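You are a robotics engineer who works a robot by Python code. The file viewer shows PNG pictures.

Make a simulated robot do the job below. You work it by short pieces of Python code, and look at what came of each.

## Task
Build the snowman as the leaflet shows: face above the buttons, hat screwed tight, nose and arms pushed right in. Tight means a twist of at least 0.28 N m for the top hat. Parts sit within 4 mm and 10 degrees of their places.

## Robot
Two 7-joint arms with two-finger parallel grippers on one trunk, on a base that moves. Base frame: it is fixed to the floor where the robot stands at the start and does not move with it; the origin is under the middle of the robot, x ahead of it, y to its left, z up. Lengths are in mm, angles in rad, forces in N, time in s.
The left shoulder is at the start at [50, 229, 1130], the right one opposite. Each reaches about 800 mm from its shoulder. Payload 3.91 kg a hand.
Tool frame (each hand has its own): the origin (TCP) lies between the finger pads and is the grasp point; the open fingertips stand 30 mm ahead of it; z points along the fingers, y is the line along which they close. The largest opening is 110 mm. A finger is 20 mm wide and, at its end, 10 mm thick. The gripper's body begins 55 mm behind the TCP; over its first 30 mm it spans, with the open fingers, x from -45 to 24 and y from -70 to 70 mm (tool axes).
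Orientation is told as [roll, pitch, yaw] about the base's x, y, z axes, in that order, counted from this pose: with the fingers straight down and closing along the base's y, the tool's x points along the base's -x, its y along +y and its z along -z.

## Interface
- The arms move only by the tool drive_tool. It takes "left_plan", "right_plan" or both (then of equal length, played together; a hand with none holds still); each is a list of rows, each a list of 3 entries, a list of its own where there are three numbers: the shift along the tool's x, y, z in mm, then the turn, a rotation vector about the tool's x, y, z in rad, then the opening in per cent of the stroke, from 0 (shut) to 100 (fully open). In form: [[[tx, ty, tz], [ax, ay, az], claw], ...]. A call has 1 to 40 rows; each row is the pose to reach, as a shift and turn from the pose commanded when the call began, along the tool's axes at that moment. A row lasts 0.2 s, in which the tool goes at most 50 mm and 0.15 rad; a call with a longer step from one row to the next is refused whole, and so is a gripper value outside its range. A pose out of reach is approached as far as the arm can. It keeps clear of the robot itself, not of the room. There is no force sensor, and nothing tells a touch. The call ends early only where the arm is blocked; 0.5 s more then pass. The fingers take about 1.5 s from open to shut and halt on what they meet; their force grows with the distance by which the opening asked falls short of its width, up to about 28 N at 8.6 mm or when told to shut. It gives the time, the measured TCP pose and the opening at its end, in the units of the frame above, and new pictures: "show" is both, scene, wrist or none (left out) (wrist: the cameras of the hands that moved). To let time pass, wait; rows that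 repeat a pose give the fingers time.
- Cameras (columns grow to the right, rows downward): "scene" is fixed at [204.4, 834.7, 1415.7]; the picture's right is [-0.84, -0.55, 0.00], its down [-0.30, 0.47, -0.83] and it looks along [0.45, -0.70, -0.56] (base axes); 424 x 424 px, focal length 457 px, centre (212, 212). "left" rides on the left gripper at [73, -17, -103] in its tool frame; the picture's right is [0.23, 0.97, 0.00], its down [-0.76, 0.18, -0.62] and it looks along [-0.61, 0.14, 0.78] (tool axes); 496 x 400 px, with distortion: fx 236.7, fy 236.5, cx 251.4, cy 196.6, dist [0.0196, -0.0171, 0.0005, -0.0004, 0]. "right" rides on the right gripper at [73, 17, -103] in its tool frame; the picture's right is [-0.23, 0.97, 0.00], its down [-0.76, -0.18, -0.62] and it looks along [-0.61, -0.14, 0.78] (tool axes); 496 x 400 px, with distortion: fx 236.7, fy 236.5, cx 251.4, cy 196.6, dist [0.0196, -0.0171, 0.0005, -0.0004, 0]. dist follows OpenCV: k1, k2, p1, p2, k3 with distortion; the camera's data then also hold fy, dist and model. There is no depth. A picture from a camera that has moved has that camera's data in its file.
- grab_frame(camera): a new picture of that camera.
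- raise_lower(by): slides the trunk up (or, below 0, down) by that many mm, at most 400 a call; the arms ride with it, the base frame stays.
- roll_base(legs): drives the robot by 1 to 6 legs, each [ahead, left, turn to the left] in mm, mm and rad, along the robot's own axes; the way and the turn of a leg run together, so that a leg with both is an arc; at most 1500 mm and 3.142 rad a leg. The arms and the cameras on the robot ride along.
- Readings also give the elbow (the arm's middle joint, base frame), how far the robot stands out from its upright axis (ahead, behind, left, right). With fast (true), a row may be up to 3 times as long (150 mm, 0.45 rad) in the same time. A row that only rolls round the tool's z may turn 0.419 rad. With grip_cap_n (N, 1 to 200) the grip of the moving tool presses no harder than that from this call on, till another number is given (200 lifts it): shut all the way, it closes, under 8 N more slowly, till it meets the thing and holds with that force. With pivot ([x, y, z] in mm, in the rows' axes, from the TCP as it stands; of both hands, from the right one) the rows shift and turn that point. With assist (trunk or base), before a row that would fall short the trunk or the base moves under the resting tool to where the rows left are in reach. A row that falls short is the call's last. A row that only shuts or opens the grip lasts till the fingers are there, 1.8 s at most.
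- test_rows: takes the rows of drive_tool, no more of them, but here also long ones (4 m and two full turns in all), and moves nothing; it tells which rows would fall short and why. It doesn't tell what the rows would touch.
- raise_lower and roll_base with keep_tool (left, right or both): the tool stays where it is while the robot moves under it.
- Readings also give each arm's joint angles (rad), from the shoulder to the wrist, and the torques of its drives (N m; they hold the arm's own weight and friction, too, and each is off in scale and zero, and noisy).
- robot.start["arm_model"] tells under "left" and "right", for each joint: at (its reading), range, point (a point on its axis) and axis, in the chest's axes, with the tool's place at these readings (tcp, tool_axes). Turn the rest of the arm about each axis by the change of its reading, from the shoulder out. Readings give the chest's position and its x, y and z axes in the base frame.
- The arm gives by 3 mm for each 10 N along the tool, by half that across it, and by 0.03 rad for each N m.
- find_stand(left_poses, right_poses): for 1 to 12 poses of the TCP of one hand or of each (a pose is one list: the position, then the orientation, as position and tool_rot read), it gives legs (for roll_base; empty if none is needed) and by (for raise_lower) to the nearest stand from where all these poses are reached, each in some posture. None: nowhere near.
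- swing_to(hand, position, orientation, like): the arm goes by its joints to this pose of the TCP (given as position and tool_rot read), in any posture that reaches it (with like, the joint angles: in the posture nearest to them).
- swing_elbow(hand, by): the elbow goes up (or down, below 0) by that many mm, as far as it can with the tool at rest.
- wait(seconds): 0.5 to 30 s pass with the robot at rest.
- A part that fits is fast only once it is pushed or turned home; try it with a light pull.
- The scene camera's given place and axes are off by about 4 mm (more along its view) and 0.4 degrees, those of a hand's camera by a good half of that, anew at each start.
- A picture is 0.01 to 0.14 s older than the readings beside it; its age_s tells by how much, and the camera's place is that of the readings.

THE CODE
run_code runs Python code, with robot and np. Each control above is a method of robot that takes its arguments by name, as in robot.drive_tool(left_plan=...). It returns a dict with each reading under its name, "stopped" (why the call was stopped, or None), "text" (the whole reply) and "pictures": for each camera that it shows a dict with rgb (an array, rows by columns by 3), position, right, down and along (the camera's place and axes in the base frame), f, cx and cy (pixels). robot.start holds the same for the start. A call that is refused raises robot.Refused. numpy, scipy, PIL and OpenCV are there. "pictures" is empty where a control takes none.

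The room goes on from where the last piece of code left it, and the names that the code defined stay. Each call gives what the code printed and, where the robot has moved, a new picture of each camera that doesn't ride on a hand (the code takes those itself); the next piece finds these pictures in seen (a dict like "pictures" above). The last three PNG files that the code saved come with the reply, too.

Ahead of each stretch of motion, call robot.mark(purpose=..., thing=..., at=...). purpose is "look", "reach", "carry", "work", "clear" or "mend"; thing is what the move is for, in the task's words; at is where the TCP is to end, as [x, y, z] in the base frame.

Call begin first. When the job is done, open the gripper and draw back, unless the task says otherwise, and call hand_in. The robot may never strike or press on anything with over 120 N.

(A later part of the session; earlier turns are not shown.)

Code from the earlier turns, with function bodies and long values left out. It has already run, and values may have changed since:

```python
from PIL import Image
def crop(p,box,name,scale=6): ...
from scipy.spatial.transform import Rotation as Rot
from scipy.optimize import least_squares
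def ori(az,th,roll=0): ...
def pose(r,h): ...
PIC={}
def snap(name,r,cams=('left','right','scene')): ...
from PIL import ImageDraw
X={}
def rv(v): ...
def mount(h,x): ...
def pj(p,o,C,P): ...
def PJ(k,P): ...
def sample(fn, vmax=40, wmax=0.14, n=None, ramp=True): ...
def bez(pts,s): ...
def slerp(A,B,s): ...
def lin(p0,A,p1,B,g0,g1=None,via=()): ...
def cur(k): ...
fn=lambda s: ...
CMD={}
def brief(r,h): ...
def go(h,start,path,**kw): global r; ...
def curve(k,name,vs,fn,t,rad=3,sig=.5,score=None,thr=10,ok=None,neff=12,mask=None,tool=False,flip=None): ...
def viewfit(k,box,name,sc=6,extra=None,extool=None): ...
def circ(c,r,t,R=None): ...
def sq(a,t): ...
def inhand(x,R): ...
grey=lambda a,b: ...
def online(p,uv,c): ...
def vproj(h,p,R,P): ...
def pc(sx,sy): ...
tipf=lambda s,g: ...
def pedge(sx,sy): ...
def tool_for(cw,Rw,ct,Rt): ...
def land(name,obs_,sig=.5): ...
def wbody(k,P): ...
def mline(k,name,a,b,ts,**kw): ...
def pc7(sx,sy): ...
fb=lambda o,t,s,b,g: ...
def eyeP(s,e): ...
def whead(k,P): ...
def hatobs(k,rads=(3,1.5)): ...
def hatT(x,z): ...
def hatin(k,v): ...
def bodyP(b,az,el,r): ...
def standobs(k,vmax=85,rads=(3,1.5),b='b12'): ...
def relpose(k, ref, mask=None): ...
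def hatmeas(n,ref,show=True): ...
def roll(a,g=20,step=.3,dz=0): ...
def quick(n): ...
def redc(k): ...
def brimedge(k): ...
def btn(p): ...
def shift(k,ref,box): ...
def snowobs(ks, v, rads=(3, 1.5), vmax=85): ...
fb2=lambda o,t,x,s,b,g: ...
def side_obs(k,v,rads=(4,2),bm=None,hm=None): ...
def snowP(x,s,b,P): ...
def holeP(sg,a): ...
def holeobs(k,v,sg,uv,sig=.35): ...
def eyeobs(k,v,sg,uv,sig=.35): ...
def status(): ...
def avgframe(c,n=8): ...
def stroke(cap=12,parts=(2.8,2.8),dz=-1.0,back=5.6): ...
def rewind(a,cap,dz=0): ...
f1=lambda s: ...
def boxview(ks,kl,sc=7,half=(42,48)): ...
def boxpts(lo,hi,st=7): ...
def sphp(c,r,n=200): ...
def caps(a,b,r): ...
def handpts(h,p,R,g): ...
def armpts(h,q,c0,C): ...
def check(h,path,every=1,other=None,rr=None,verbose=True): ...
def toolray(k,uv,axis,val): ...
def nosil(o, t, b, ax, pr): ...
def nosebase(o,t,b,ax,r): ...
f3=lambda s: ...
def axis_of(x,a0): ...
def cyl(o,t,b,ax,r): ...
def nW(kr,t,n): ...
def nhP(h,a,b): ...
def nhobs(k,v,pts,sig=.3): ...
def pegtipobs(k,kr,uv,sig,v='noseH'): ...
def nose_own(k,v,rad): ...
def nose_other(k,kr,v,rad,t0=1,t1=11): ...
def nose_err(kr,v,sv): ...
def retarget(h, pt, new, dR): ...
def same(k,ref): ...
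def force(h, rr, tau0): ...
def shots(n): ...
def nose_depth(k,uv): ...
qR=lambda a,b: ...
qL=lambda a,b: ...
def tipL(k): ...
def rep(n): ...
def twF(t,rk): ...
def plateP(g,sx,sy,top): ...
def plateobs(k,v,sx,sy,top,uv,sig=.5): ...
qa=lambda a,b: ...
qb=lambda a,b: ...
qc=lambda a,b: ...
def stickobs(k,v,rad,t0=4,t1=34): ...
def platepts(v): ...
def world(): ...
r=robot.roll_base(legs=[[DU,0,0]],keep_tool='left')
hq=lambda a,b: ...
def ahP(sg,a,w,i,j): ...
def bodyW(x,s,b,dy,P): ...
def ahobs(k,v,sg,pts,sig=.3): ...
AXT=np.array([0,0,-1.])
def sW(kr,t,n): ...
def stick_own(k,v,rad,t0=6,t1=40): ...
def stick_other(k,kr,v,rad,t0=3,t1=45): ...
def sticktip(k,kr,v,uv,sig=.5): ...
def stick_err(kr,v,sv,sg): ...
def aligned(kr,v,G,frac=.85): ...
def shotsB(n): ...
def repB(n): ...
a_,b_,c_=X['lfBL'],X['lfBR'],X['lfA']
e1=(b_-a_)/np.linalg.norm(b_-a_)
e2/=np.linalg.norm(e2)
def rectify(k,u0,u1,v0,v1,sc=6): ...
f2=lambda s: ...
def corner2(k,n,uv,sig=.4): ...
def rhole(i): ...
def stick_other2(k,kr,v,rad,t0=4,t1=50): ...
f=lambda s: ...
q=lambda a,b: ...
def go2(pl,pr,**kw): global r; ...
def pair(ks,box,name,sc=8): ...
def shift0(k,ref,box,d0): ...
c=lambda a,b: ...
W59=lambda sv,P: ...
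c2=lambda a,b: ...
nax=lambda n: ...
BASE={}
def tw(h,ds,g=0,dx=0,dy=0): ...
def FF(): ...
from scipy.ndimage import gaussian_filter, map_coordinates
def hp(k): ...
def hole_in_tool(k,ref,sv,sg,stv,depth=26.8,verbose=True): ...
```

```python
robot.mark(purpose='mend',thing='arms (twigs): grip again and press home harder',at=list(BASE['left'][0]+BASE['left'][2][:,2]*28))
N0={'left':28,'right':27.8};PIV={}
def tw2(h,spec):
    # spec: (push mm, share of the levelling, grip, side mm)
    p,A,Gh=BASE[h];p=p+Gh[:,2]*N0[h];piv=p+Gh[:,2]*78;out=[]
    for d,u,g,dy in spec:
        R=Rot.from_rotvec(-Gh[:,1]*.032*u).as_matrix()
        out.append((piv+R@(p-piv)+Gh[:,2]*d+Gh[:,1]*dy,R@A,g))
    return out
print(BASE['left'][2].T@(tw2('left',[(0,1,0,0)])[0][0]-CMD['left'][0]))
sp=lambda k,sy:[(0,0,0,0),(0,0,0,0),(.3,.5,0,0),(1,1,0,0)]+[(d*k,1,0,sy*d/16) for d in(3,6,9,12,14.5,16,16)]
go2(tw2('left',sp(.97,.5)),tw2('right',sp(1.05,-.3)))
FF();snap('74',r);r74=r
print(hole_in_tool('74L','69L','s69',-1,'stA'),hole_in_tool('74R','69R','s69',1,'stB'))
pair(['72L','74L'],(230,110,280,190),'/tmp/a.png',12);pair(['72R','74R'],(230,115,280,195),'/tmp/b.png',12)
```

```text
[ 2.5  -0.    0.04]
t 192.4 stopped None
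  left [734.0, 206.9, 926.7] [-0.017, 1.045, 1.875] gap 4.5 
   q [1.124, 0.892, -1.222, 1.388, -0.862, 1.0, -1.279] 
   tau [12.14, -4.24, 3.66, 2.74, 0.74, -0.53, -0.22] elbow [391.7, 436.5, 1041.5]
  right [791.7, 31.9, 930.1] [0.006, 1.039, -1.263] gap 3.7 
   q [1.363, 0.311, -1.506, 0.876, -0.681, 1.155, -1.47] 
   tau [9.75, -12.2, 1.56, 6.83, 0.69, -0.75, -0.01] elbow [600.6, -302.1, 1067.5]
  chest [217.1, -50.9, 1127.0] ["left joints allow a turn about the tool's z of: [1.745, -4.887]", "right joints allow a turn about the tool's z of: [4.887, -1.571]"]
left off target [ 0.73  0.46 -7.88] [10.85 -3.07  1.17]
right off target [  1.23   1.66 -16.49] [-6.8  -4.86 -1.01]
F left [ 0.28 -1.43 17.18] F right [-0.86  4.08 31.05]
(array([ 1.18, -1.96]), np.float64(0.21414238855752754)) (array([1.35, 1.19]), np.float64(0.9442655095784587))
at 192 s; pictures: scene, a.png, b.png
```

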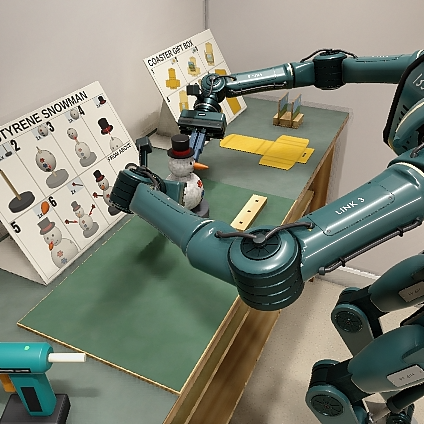

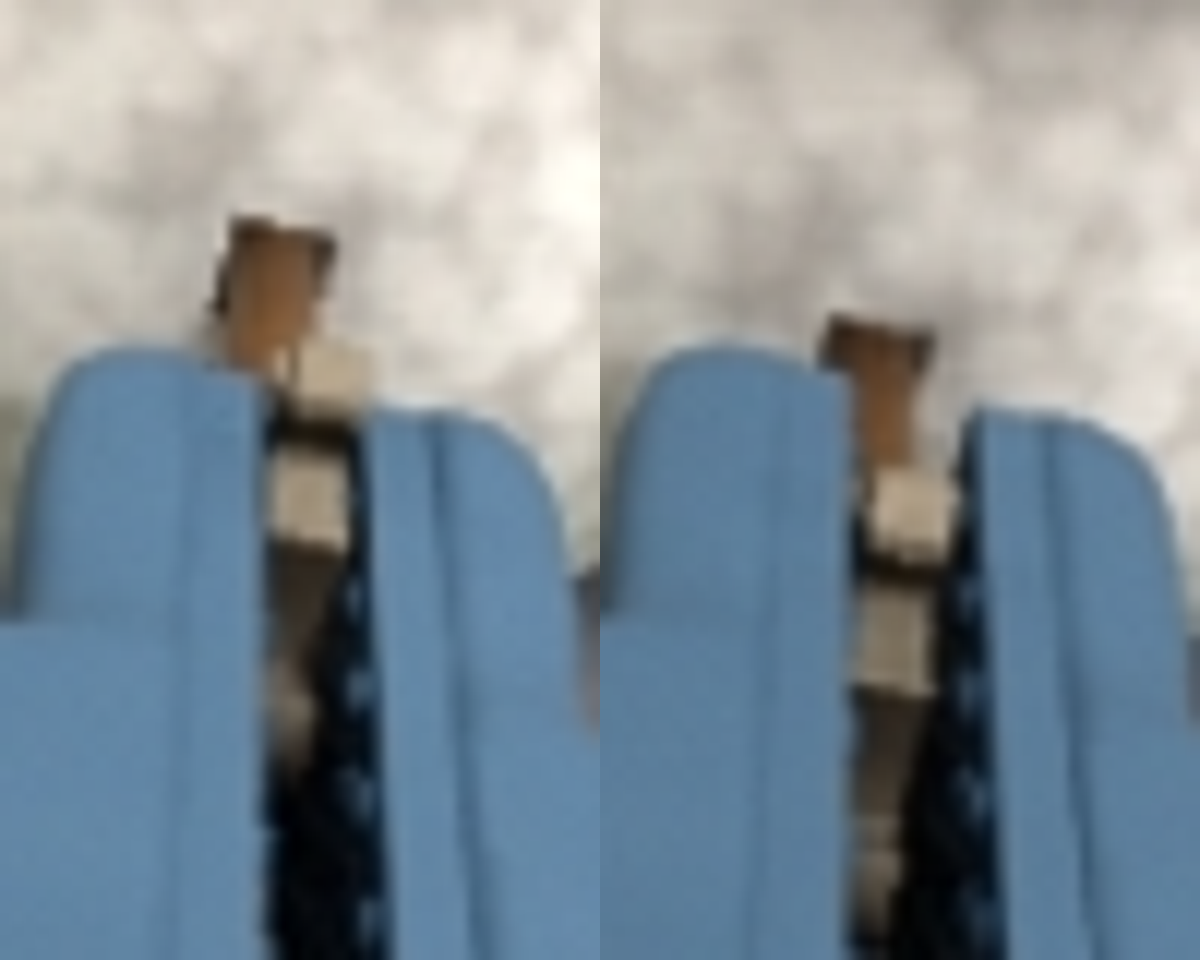

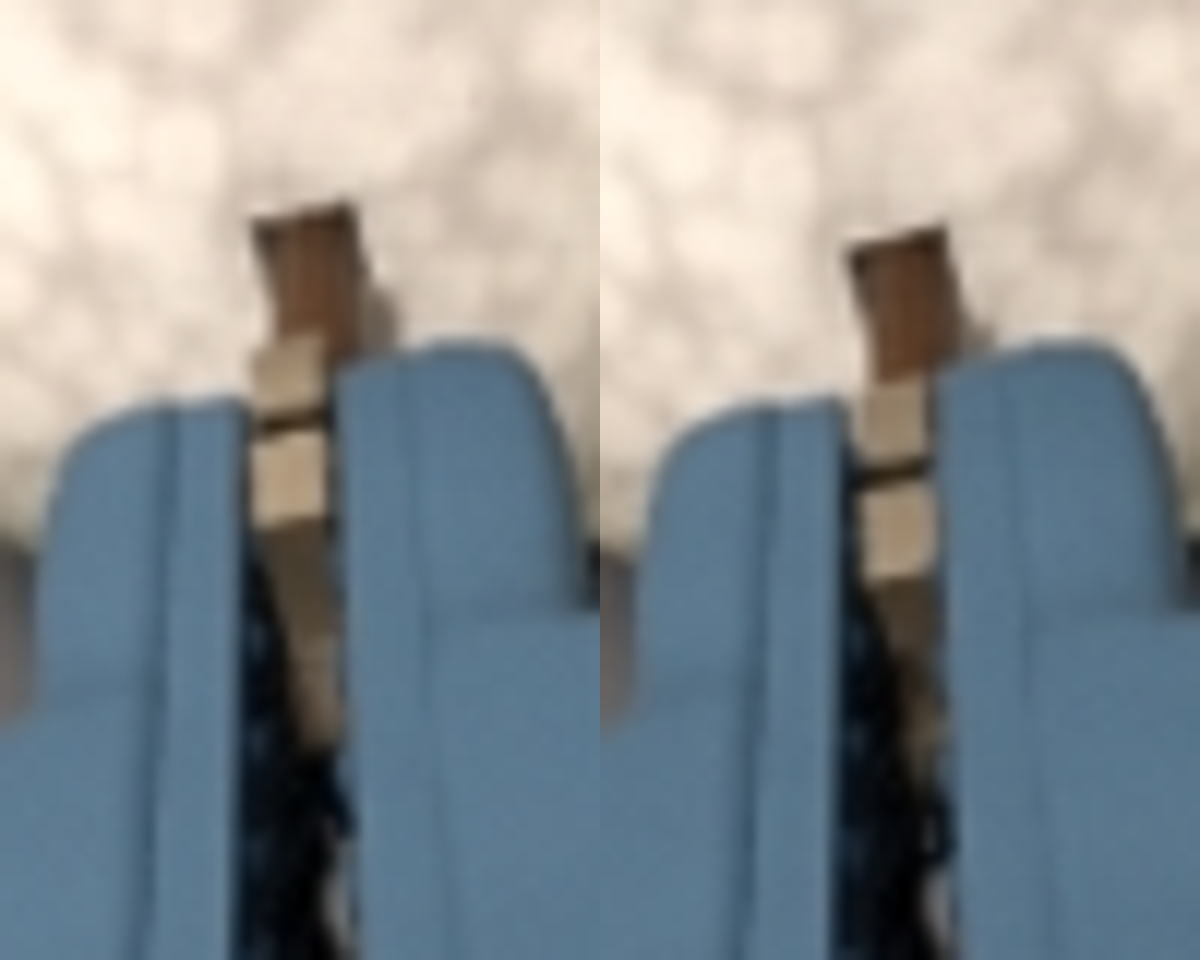

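```python
go('left',CMD['left'],tw2('left',[(d,1,0,.5) for d in(17.5,19.5,21.3,22.5,22.5)]))
FF();snap('75',r);r75=r
print('hole L',shift('75L','74L',(240,118,266,138)),'plate L',shift('75L','74L',(251,150,259,170)),'hole R',shift('75R','74R',(245,126,268,142)))
for h in('left','right'): print(h,BASE[h][2].T@(pose(r,h)[0]-pose(r74,h)[0]))
pair(['74L','75L'],(230,110,280,190),'/tmp/a.png',12)
```

```text
t 193.6 stopped None
  left [735.5, 200.1, 923.3] [-0.022, 1.046, 1.87] gap 4.7 
   q [1.121, 0.88, -1.227, 1.391, -0.873, 0.981, -1.274] 
   tau [12.03, -2.94, 4.07, 3.0, 0.73, -0.35, -0.13] elbow [395.3, 433.9, 1040.3]
  chest [217.4, -51.0, 1126.9] ["left joints allow a turn about the tool's z of: [1.745, -5.061]"]
  off target (tool axes) [ 1.02  1.1  -7.16] [11.52 -2.03  3.66] world [-2.79  5.08  4.45]
F left [ 0.2  -0.12 14.52] F right [-1.07  4.99 31.12]
hole L [0.4  6.22] plate L [ 2.3  -2.75] hole R [0.   0.04]
left [0.27 0.64 7.72]
right [0.09 0.06 0.17]
at 194 s; pictures: scene, a.png
```

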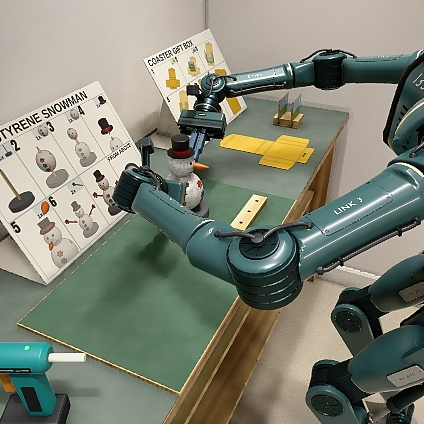

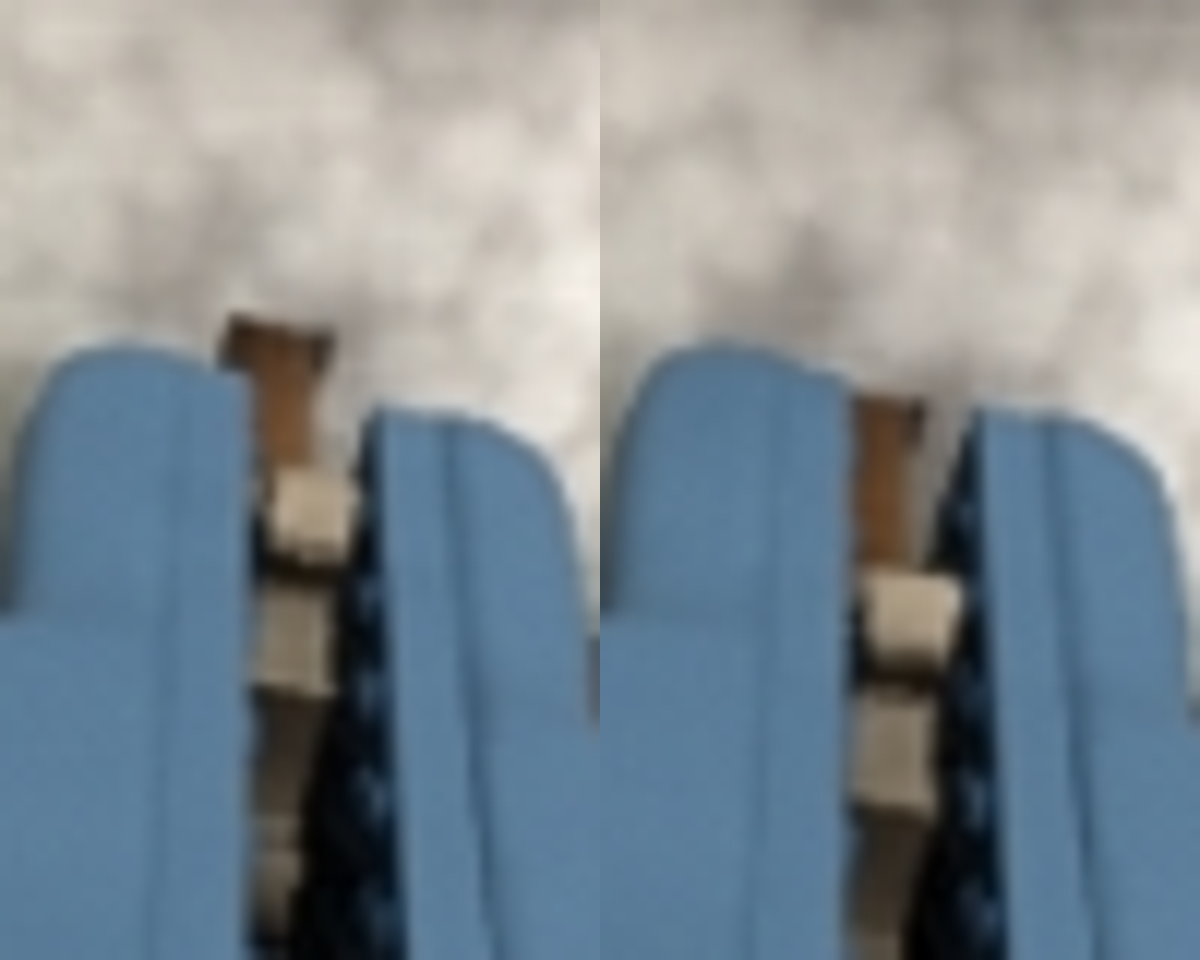

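```python
pl=tw2('left',[(22,1,0,.5),(21,1,0,.4),(19.5,1,0,.3),(18,1,0,.1),(17,1,0,0),(16.5,1,0,0),(16.2,1,5,0),(16,1,11,0),(16,1,11,0)])
pr=tw2('right',[(14,1,0,-.3),(10.5,1,0,-.2),(7,1,0,-.1),(4,1,0,0),(2.2,1,0,0),(1.3,1,0,0),(.6,1,4,0),(0,1,10,0),(0,1,10,0)])
go2(pl,pr)
FF();snap('76',r);r76=r
print('hole R',shift0('76R','74R',(245,126,268,142),[1.5,0]))
pair(['75L','76L'],(230,125,280,225),'/tmp/a.png',10);pair(['73R','74R','76R'],(235,115,280,195),'/tmp/b.png',12)
```

```text
t 195.8 stopped None
  left [736.0, 199.1, 920.0] [-0.008, 1.046, 1.875] gap 11.8 
   q [1.147, 0.881, -1.265, 1.389, -0.845, 0.977, -1.285] 
   tau [15.03, 3.32, 6.91, 0.52, 0.64, -0.32, -0.18] elbow [395.1, 438.8, 1044.1]
  right [789.4, 30.4, 930.4] [0.001, 1.044, -1.261] gap 10.6 
   q [1.363, 0.321, -1.499, 0.894, -0.681, 1.157, -1.468] 
   tau [18.52, 2.11, 5.17, 0.83, 0.51, 0.17, 0.05] elbow [602.9, -305.2, 1064.3]
  chest [217.3, -50.2, 1125.9] ["left joints allow a turn about the tool's z of: [1.745, -4.887]", "right joints allow a turn about the tool's z of: [4.887, -1.571]"]
left off target [-1.08  1.45  1.95] [ 1.85 -2.07  1.15]
right off target [ 1.73 -1.3  -0.48] [-0.07  0.13 -2.01]
F left [0.52 0.09 0.3 ] F right [ 0.13 -0.08 -0.21]
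hole R [ 2.19 -0.45]
at 196 s; pictures: scene, a.png, b.png
```

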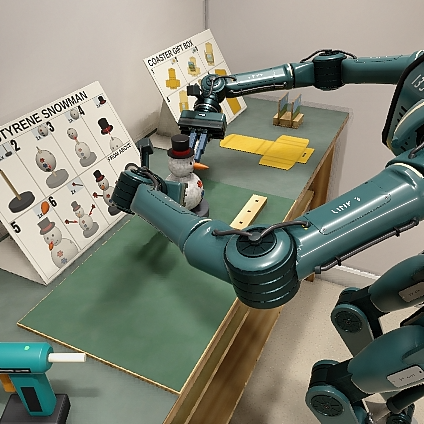

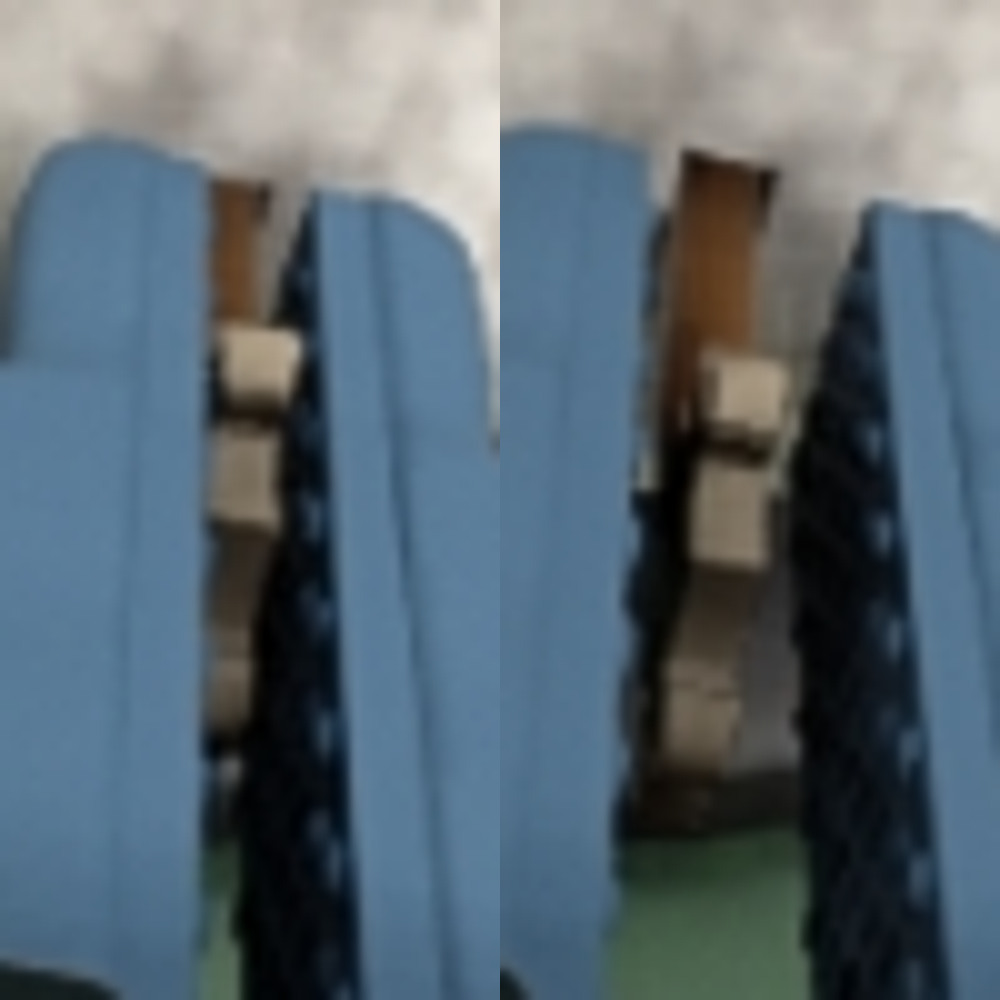

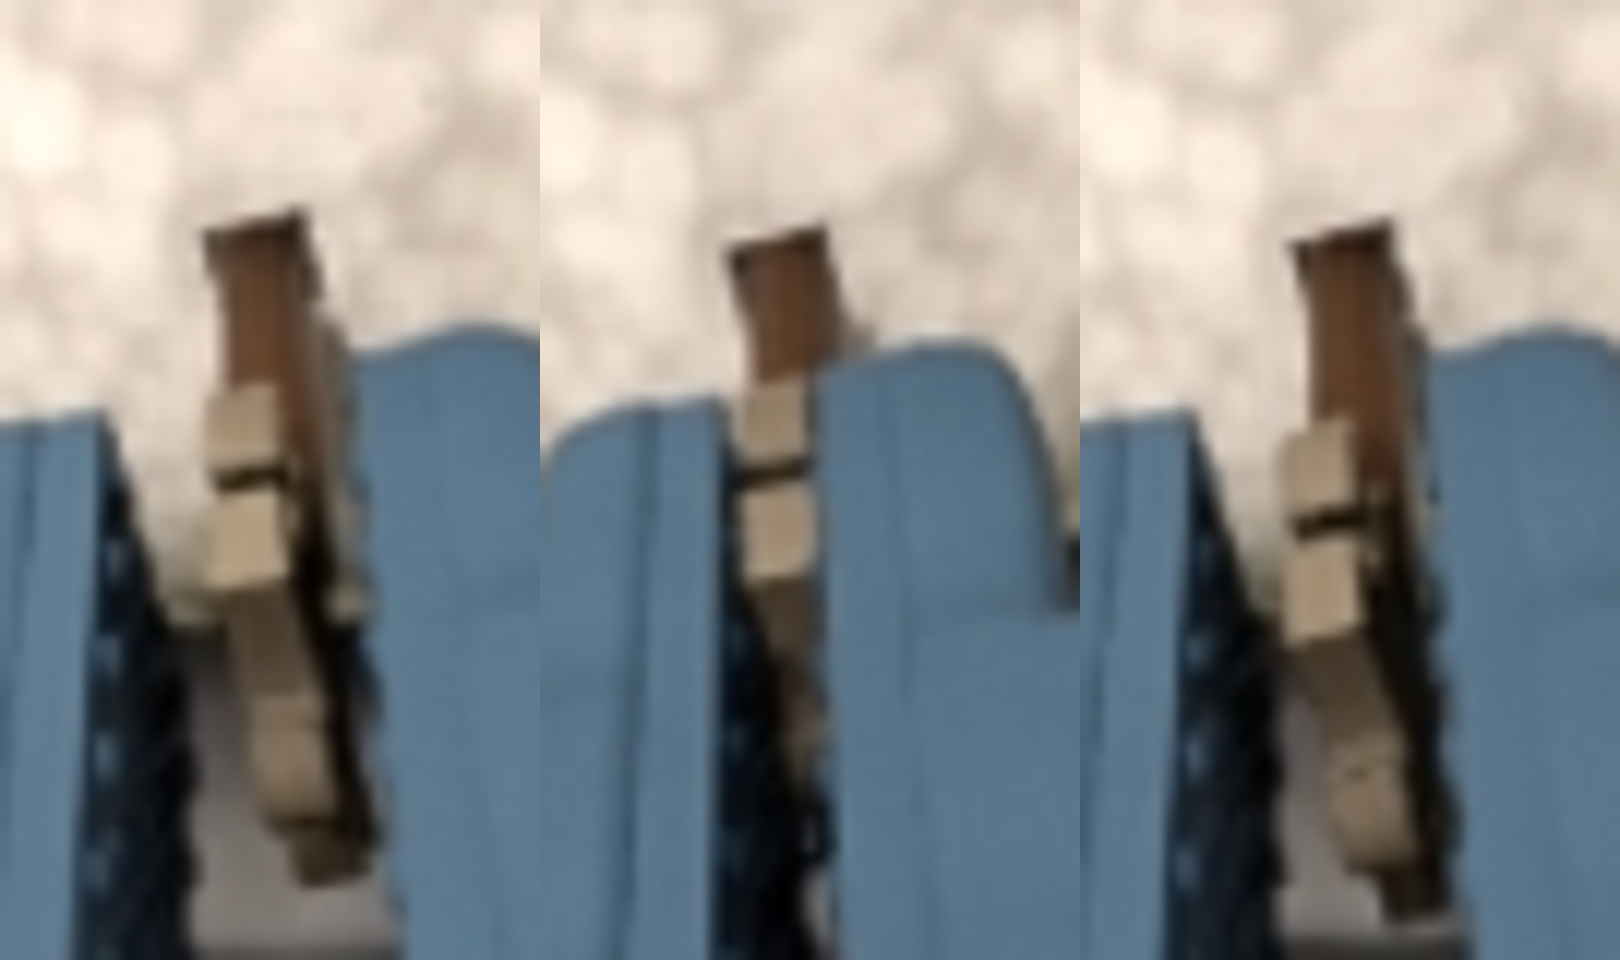

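```python
def contact(ks,name,cols=5,sc=.8):
    ims=[Image.fromarray(PIC[k]['rgb'].astype('uint8')).resize((int(496*sc),int(400*sc))) for k in ks];w,h=ims[0].size
    out=Image.new('RGB',(w*cols,h*((len(ims)-1)//cols+1)))
    for i,im in enumerate(ims):
        ImageDraw.Draw(im).text((4,4),ks[i],fill='yellow');out.paste(im,((i%cols)*w,(i//cols)*h))
    out.save(name)
ks=[k for k in PIC if k[-1] in 'LR']
print(ks)
contact(ks[:25],'/tmp/a.png');contact([k for k in ['30R','31R','32R','33R','33L','46R','47R','48R','48L','49R','49L','59L','60L','61L','61R','62R','60R','46L','47L','45L'] if k in PIC],'/tmp/b.png')
```

```text
['0L', '0R', '1L', '1R', '2L', '3L', '4L', '5L', '6L', '7L', '8L', '9L', '10L', '11L', '12L', '13L', '14L', '15L', '16L', '17L', '18L', '19L', '20L', '21L', '21R', '22R', '23L', '23R', 'tmpR', '24L', '24R', '25L', '25R', '26L', '26R', '27L', '27R', '28L', '28R', '29L', '29R', '30L', '30R', '31L', '31R', '32R', '33L', '33R', '34L', '34R', '35L', '35R', '36L', '36R', '37L', '37R', '38L', '38R', '39L', '39R', '40L', '40R', '41L', '41R', '42L', '42R', '43L', '43R', '44L', '44R', '45L', '45R', '46L', '46R', '47L', '47R', '48L', '48R', '49L', '49R', '50L', '50R', '51L', '51R', '52L', '52R', '53L', '53R', '54L', '54R', '55L', '55R', '56L', '56R', '57L', '57R', '58L', '58R', '59L', '59R', '60L', '60R', '61L', '61R', '62L', '62R', '63L', '63R', '64L', '64R', '65L', '65R', '66L', '66R', '67L', '67R', '68L', '68R', '69L', '69R', '70L', '70R', '71L', '71R', '72L', '72R', '73L', '73R', '74L', '74R', '75L', '75R', '76L', '76R']
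at 196 s; pictures: a.png, b.png
```

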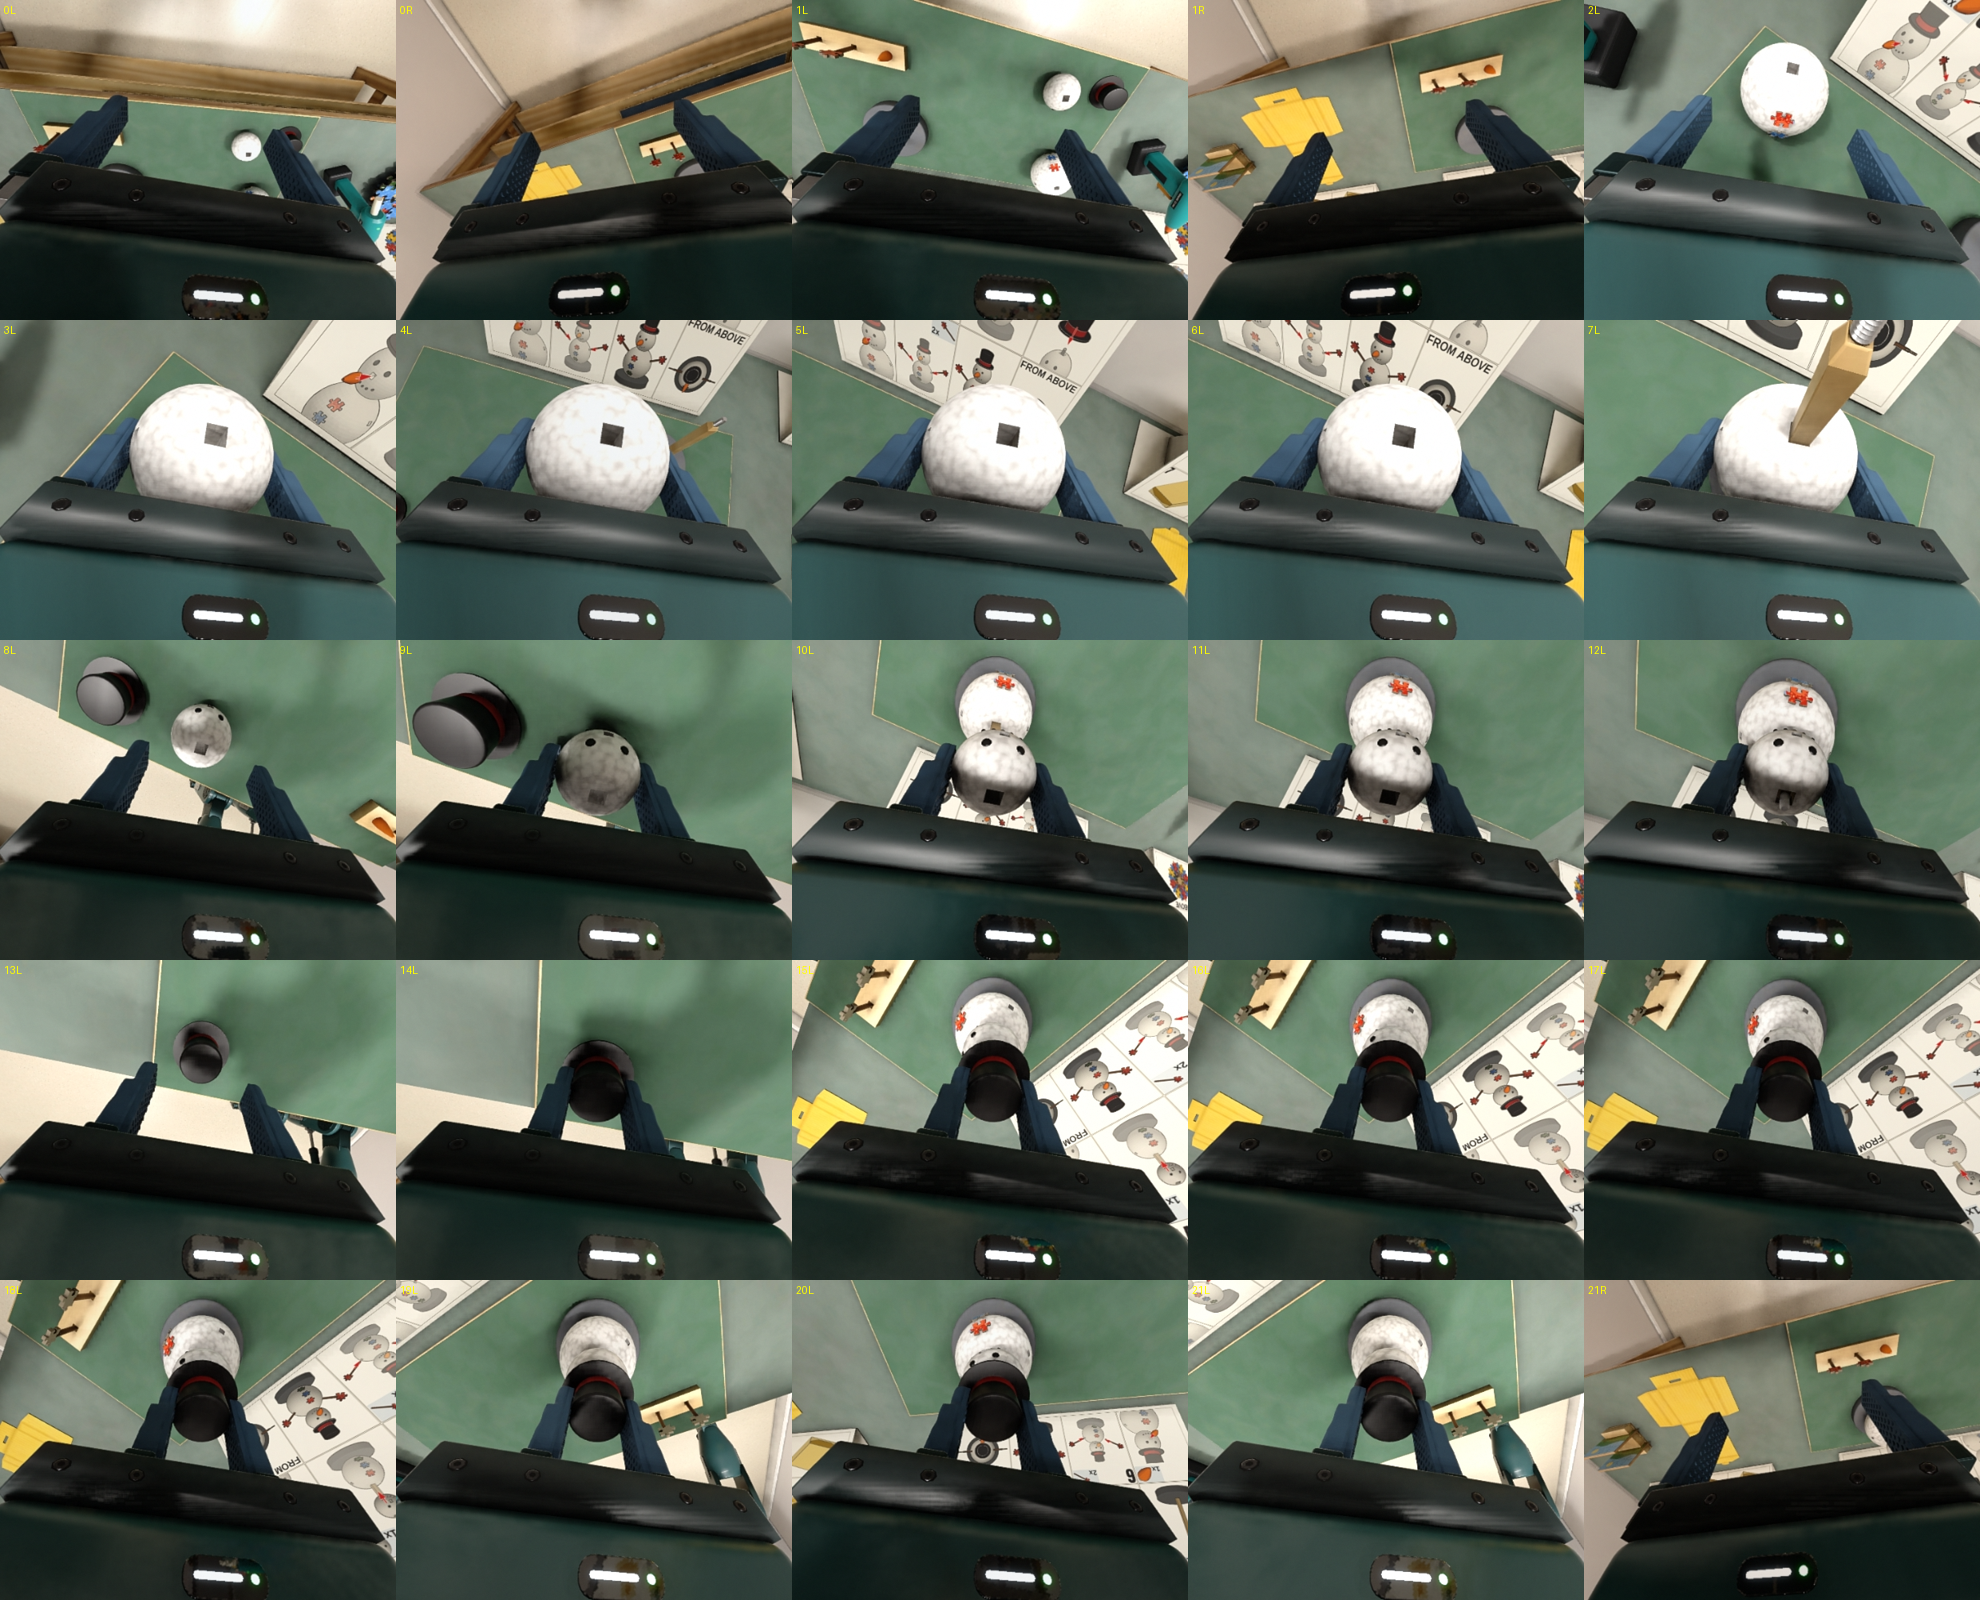

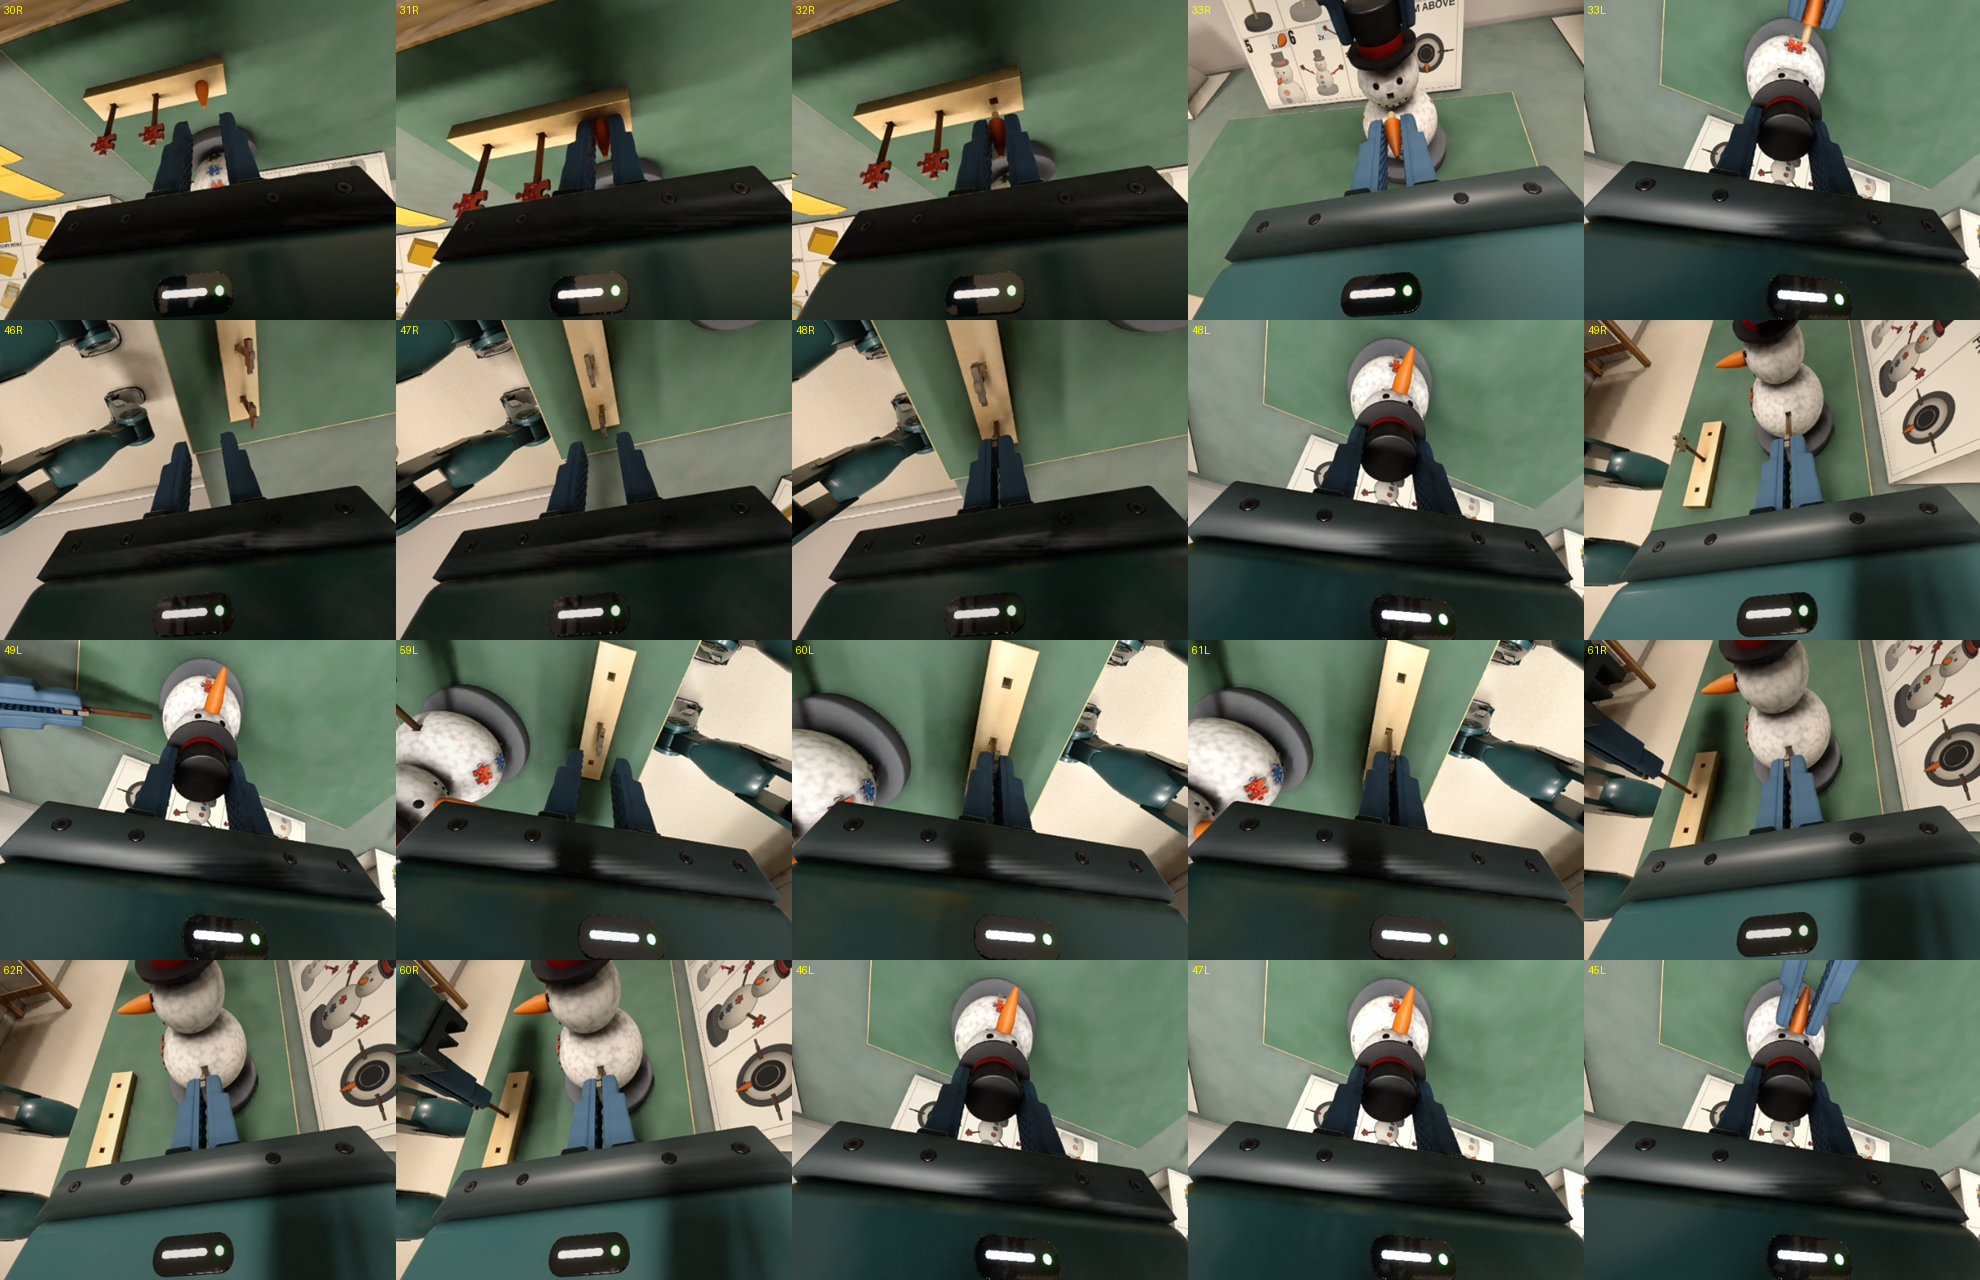

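```python
print(a_,e1,e2)
im=rectify('69L',-450,30,-20,260,4);im.save('/tmp/a.png')
im=rectify('69R',-450,30,-20,260,4);im.save('/tmp/b.png')
crop(PIC['32R'],(60,110,280,260),'/tmp/c.png',7)
```

```text
[843.8  461.38 805.85] [ 0.14 -0.99 -0.  ] [0.44 0.06 0.9 ]
at 196 s; pictures: a.png, b.png, c.png
```

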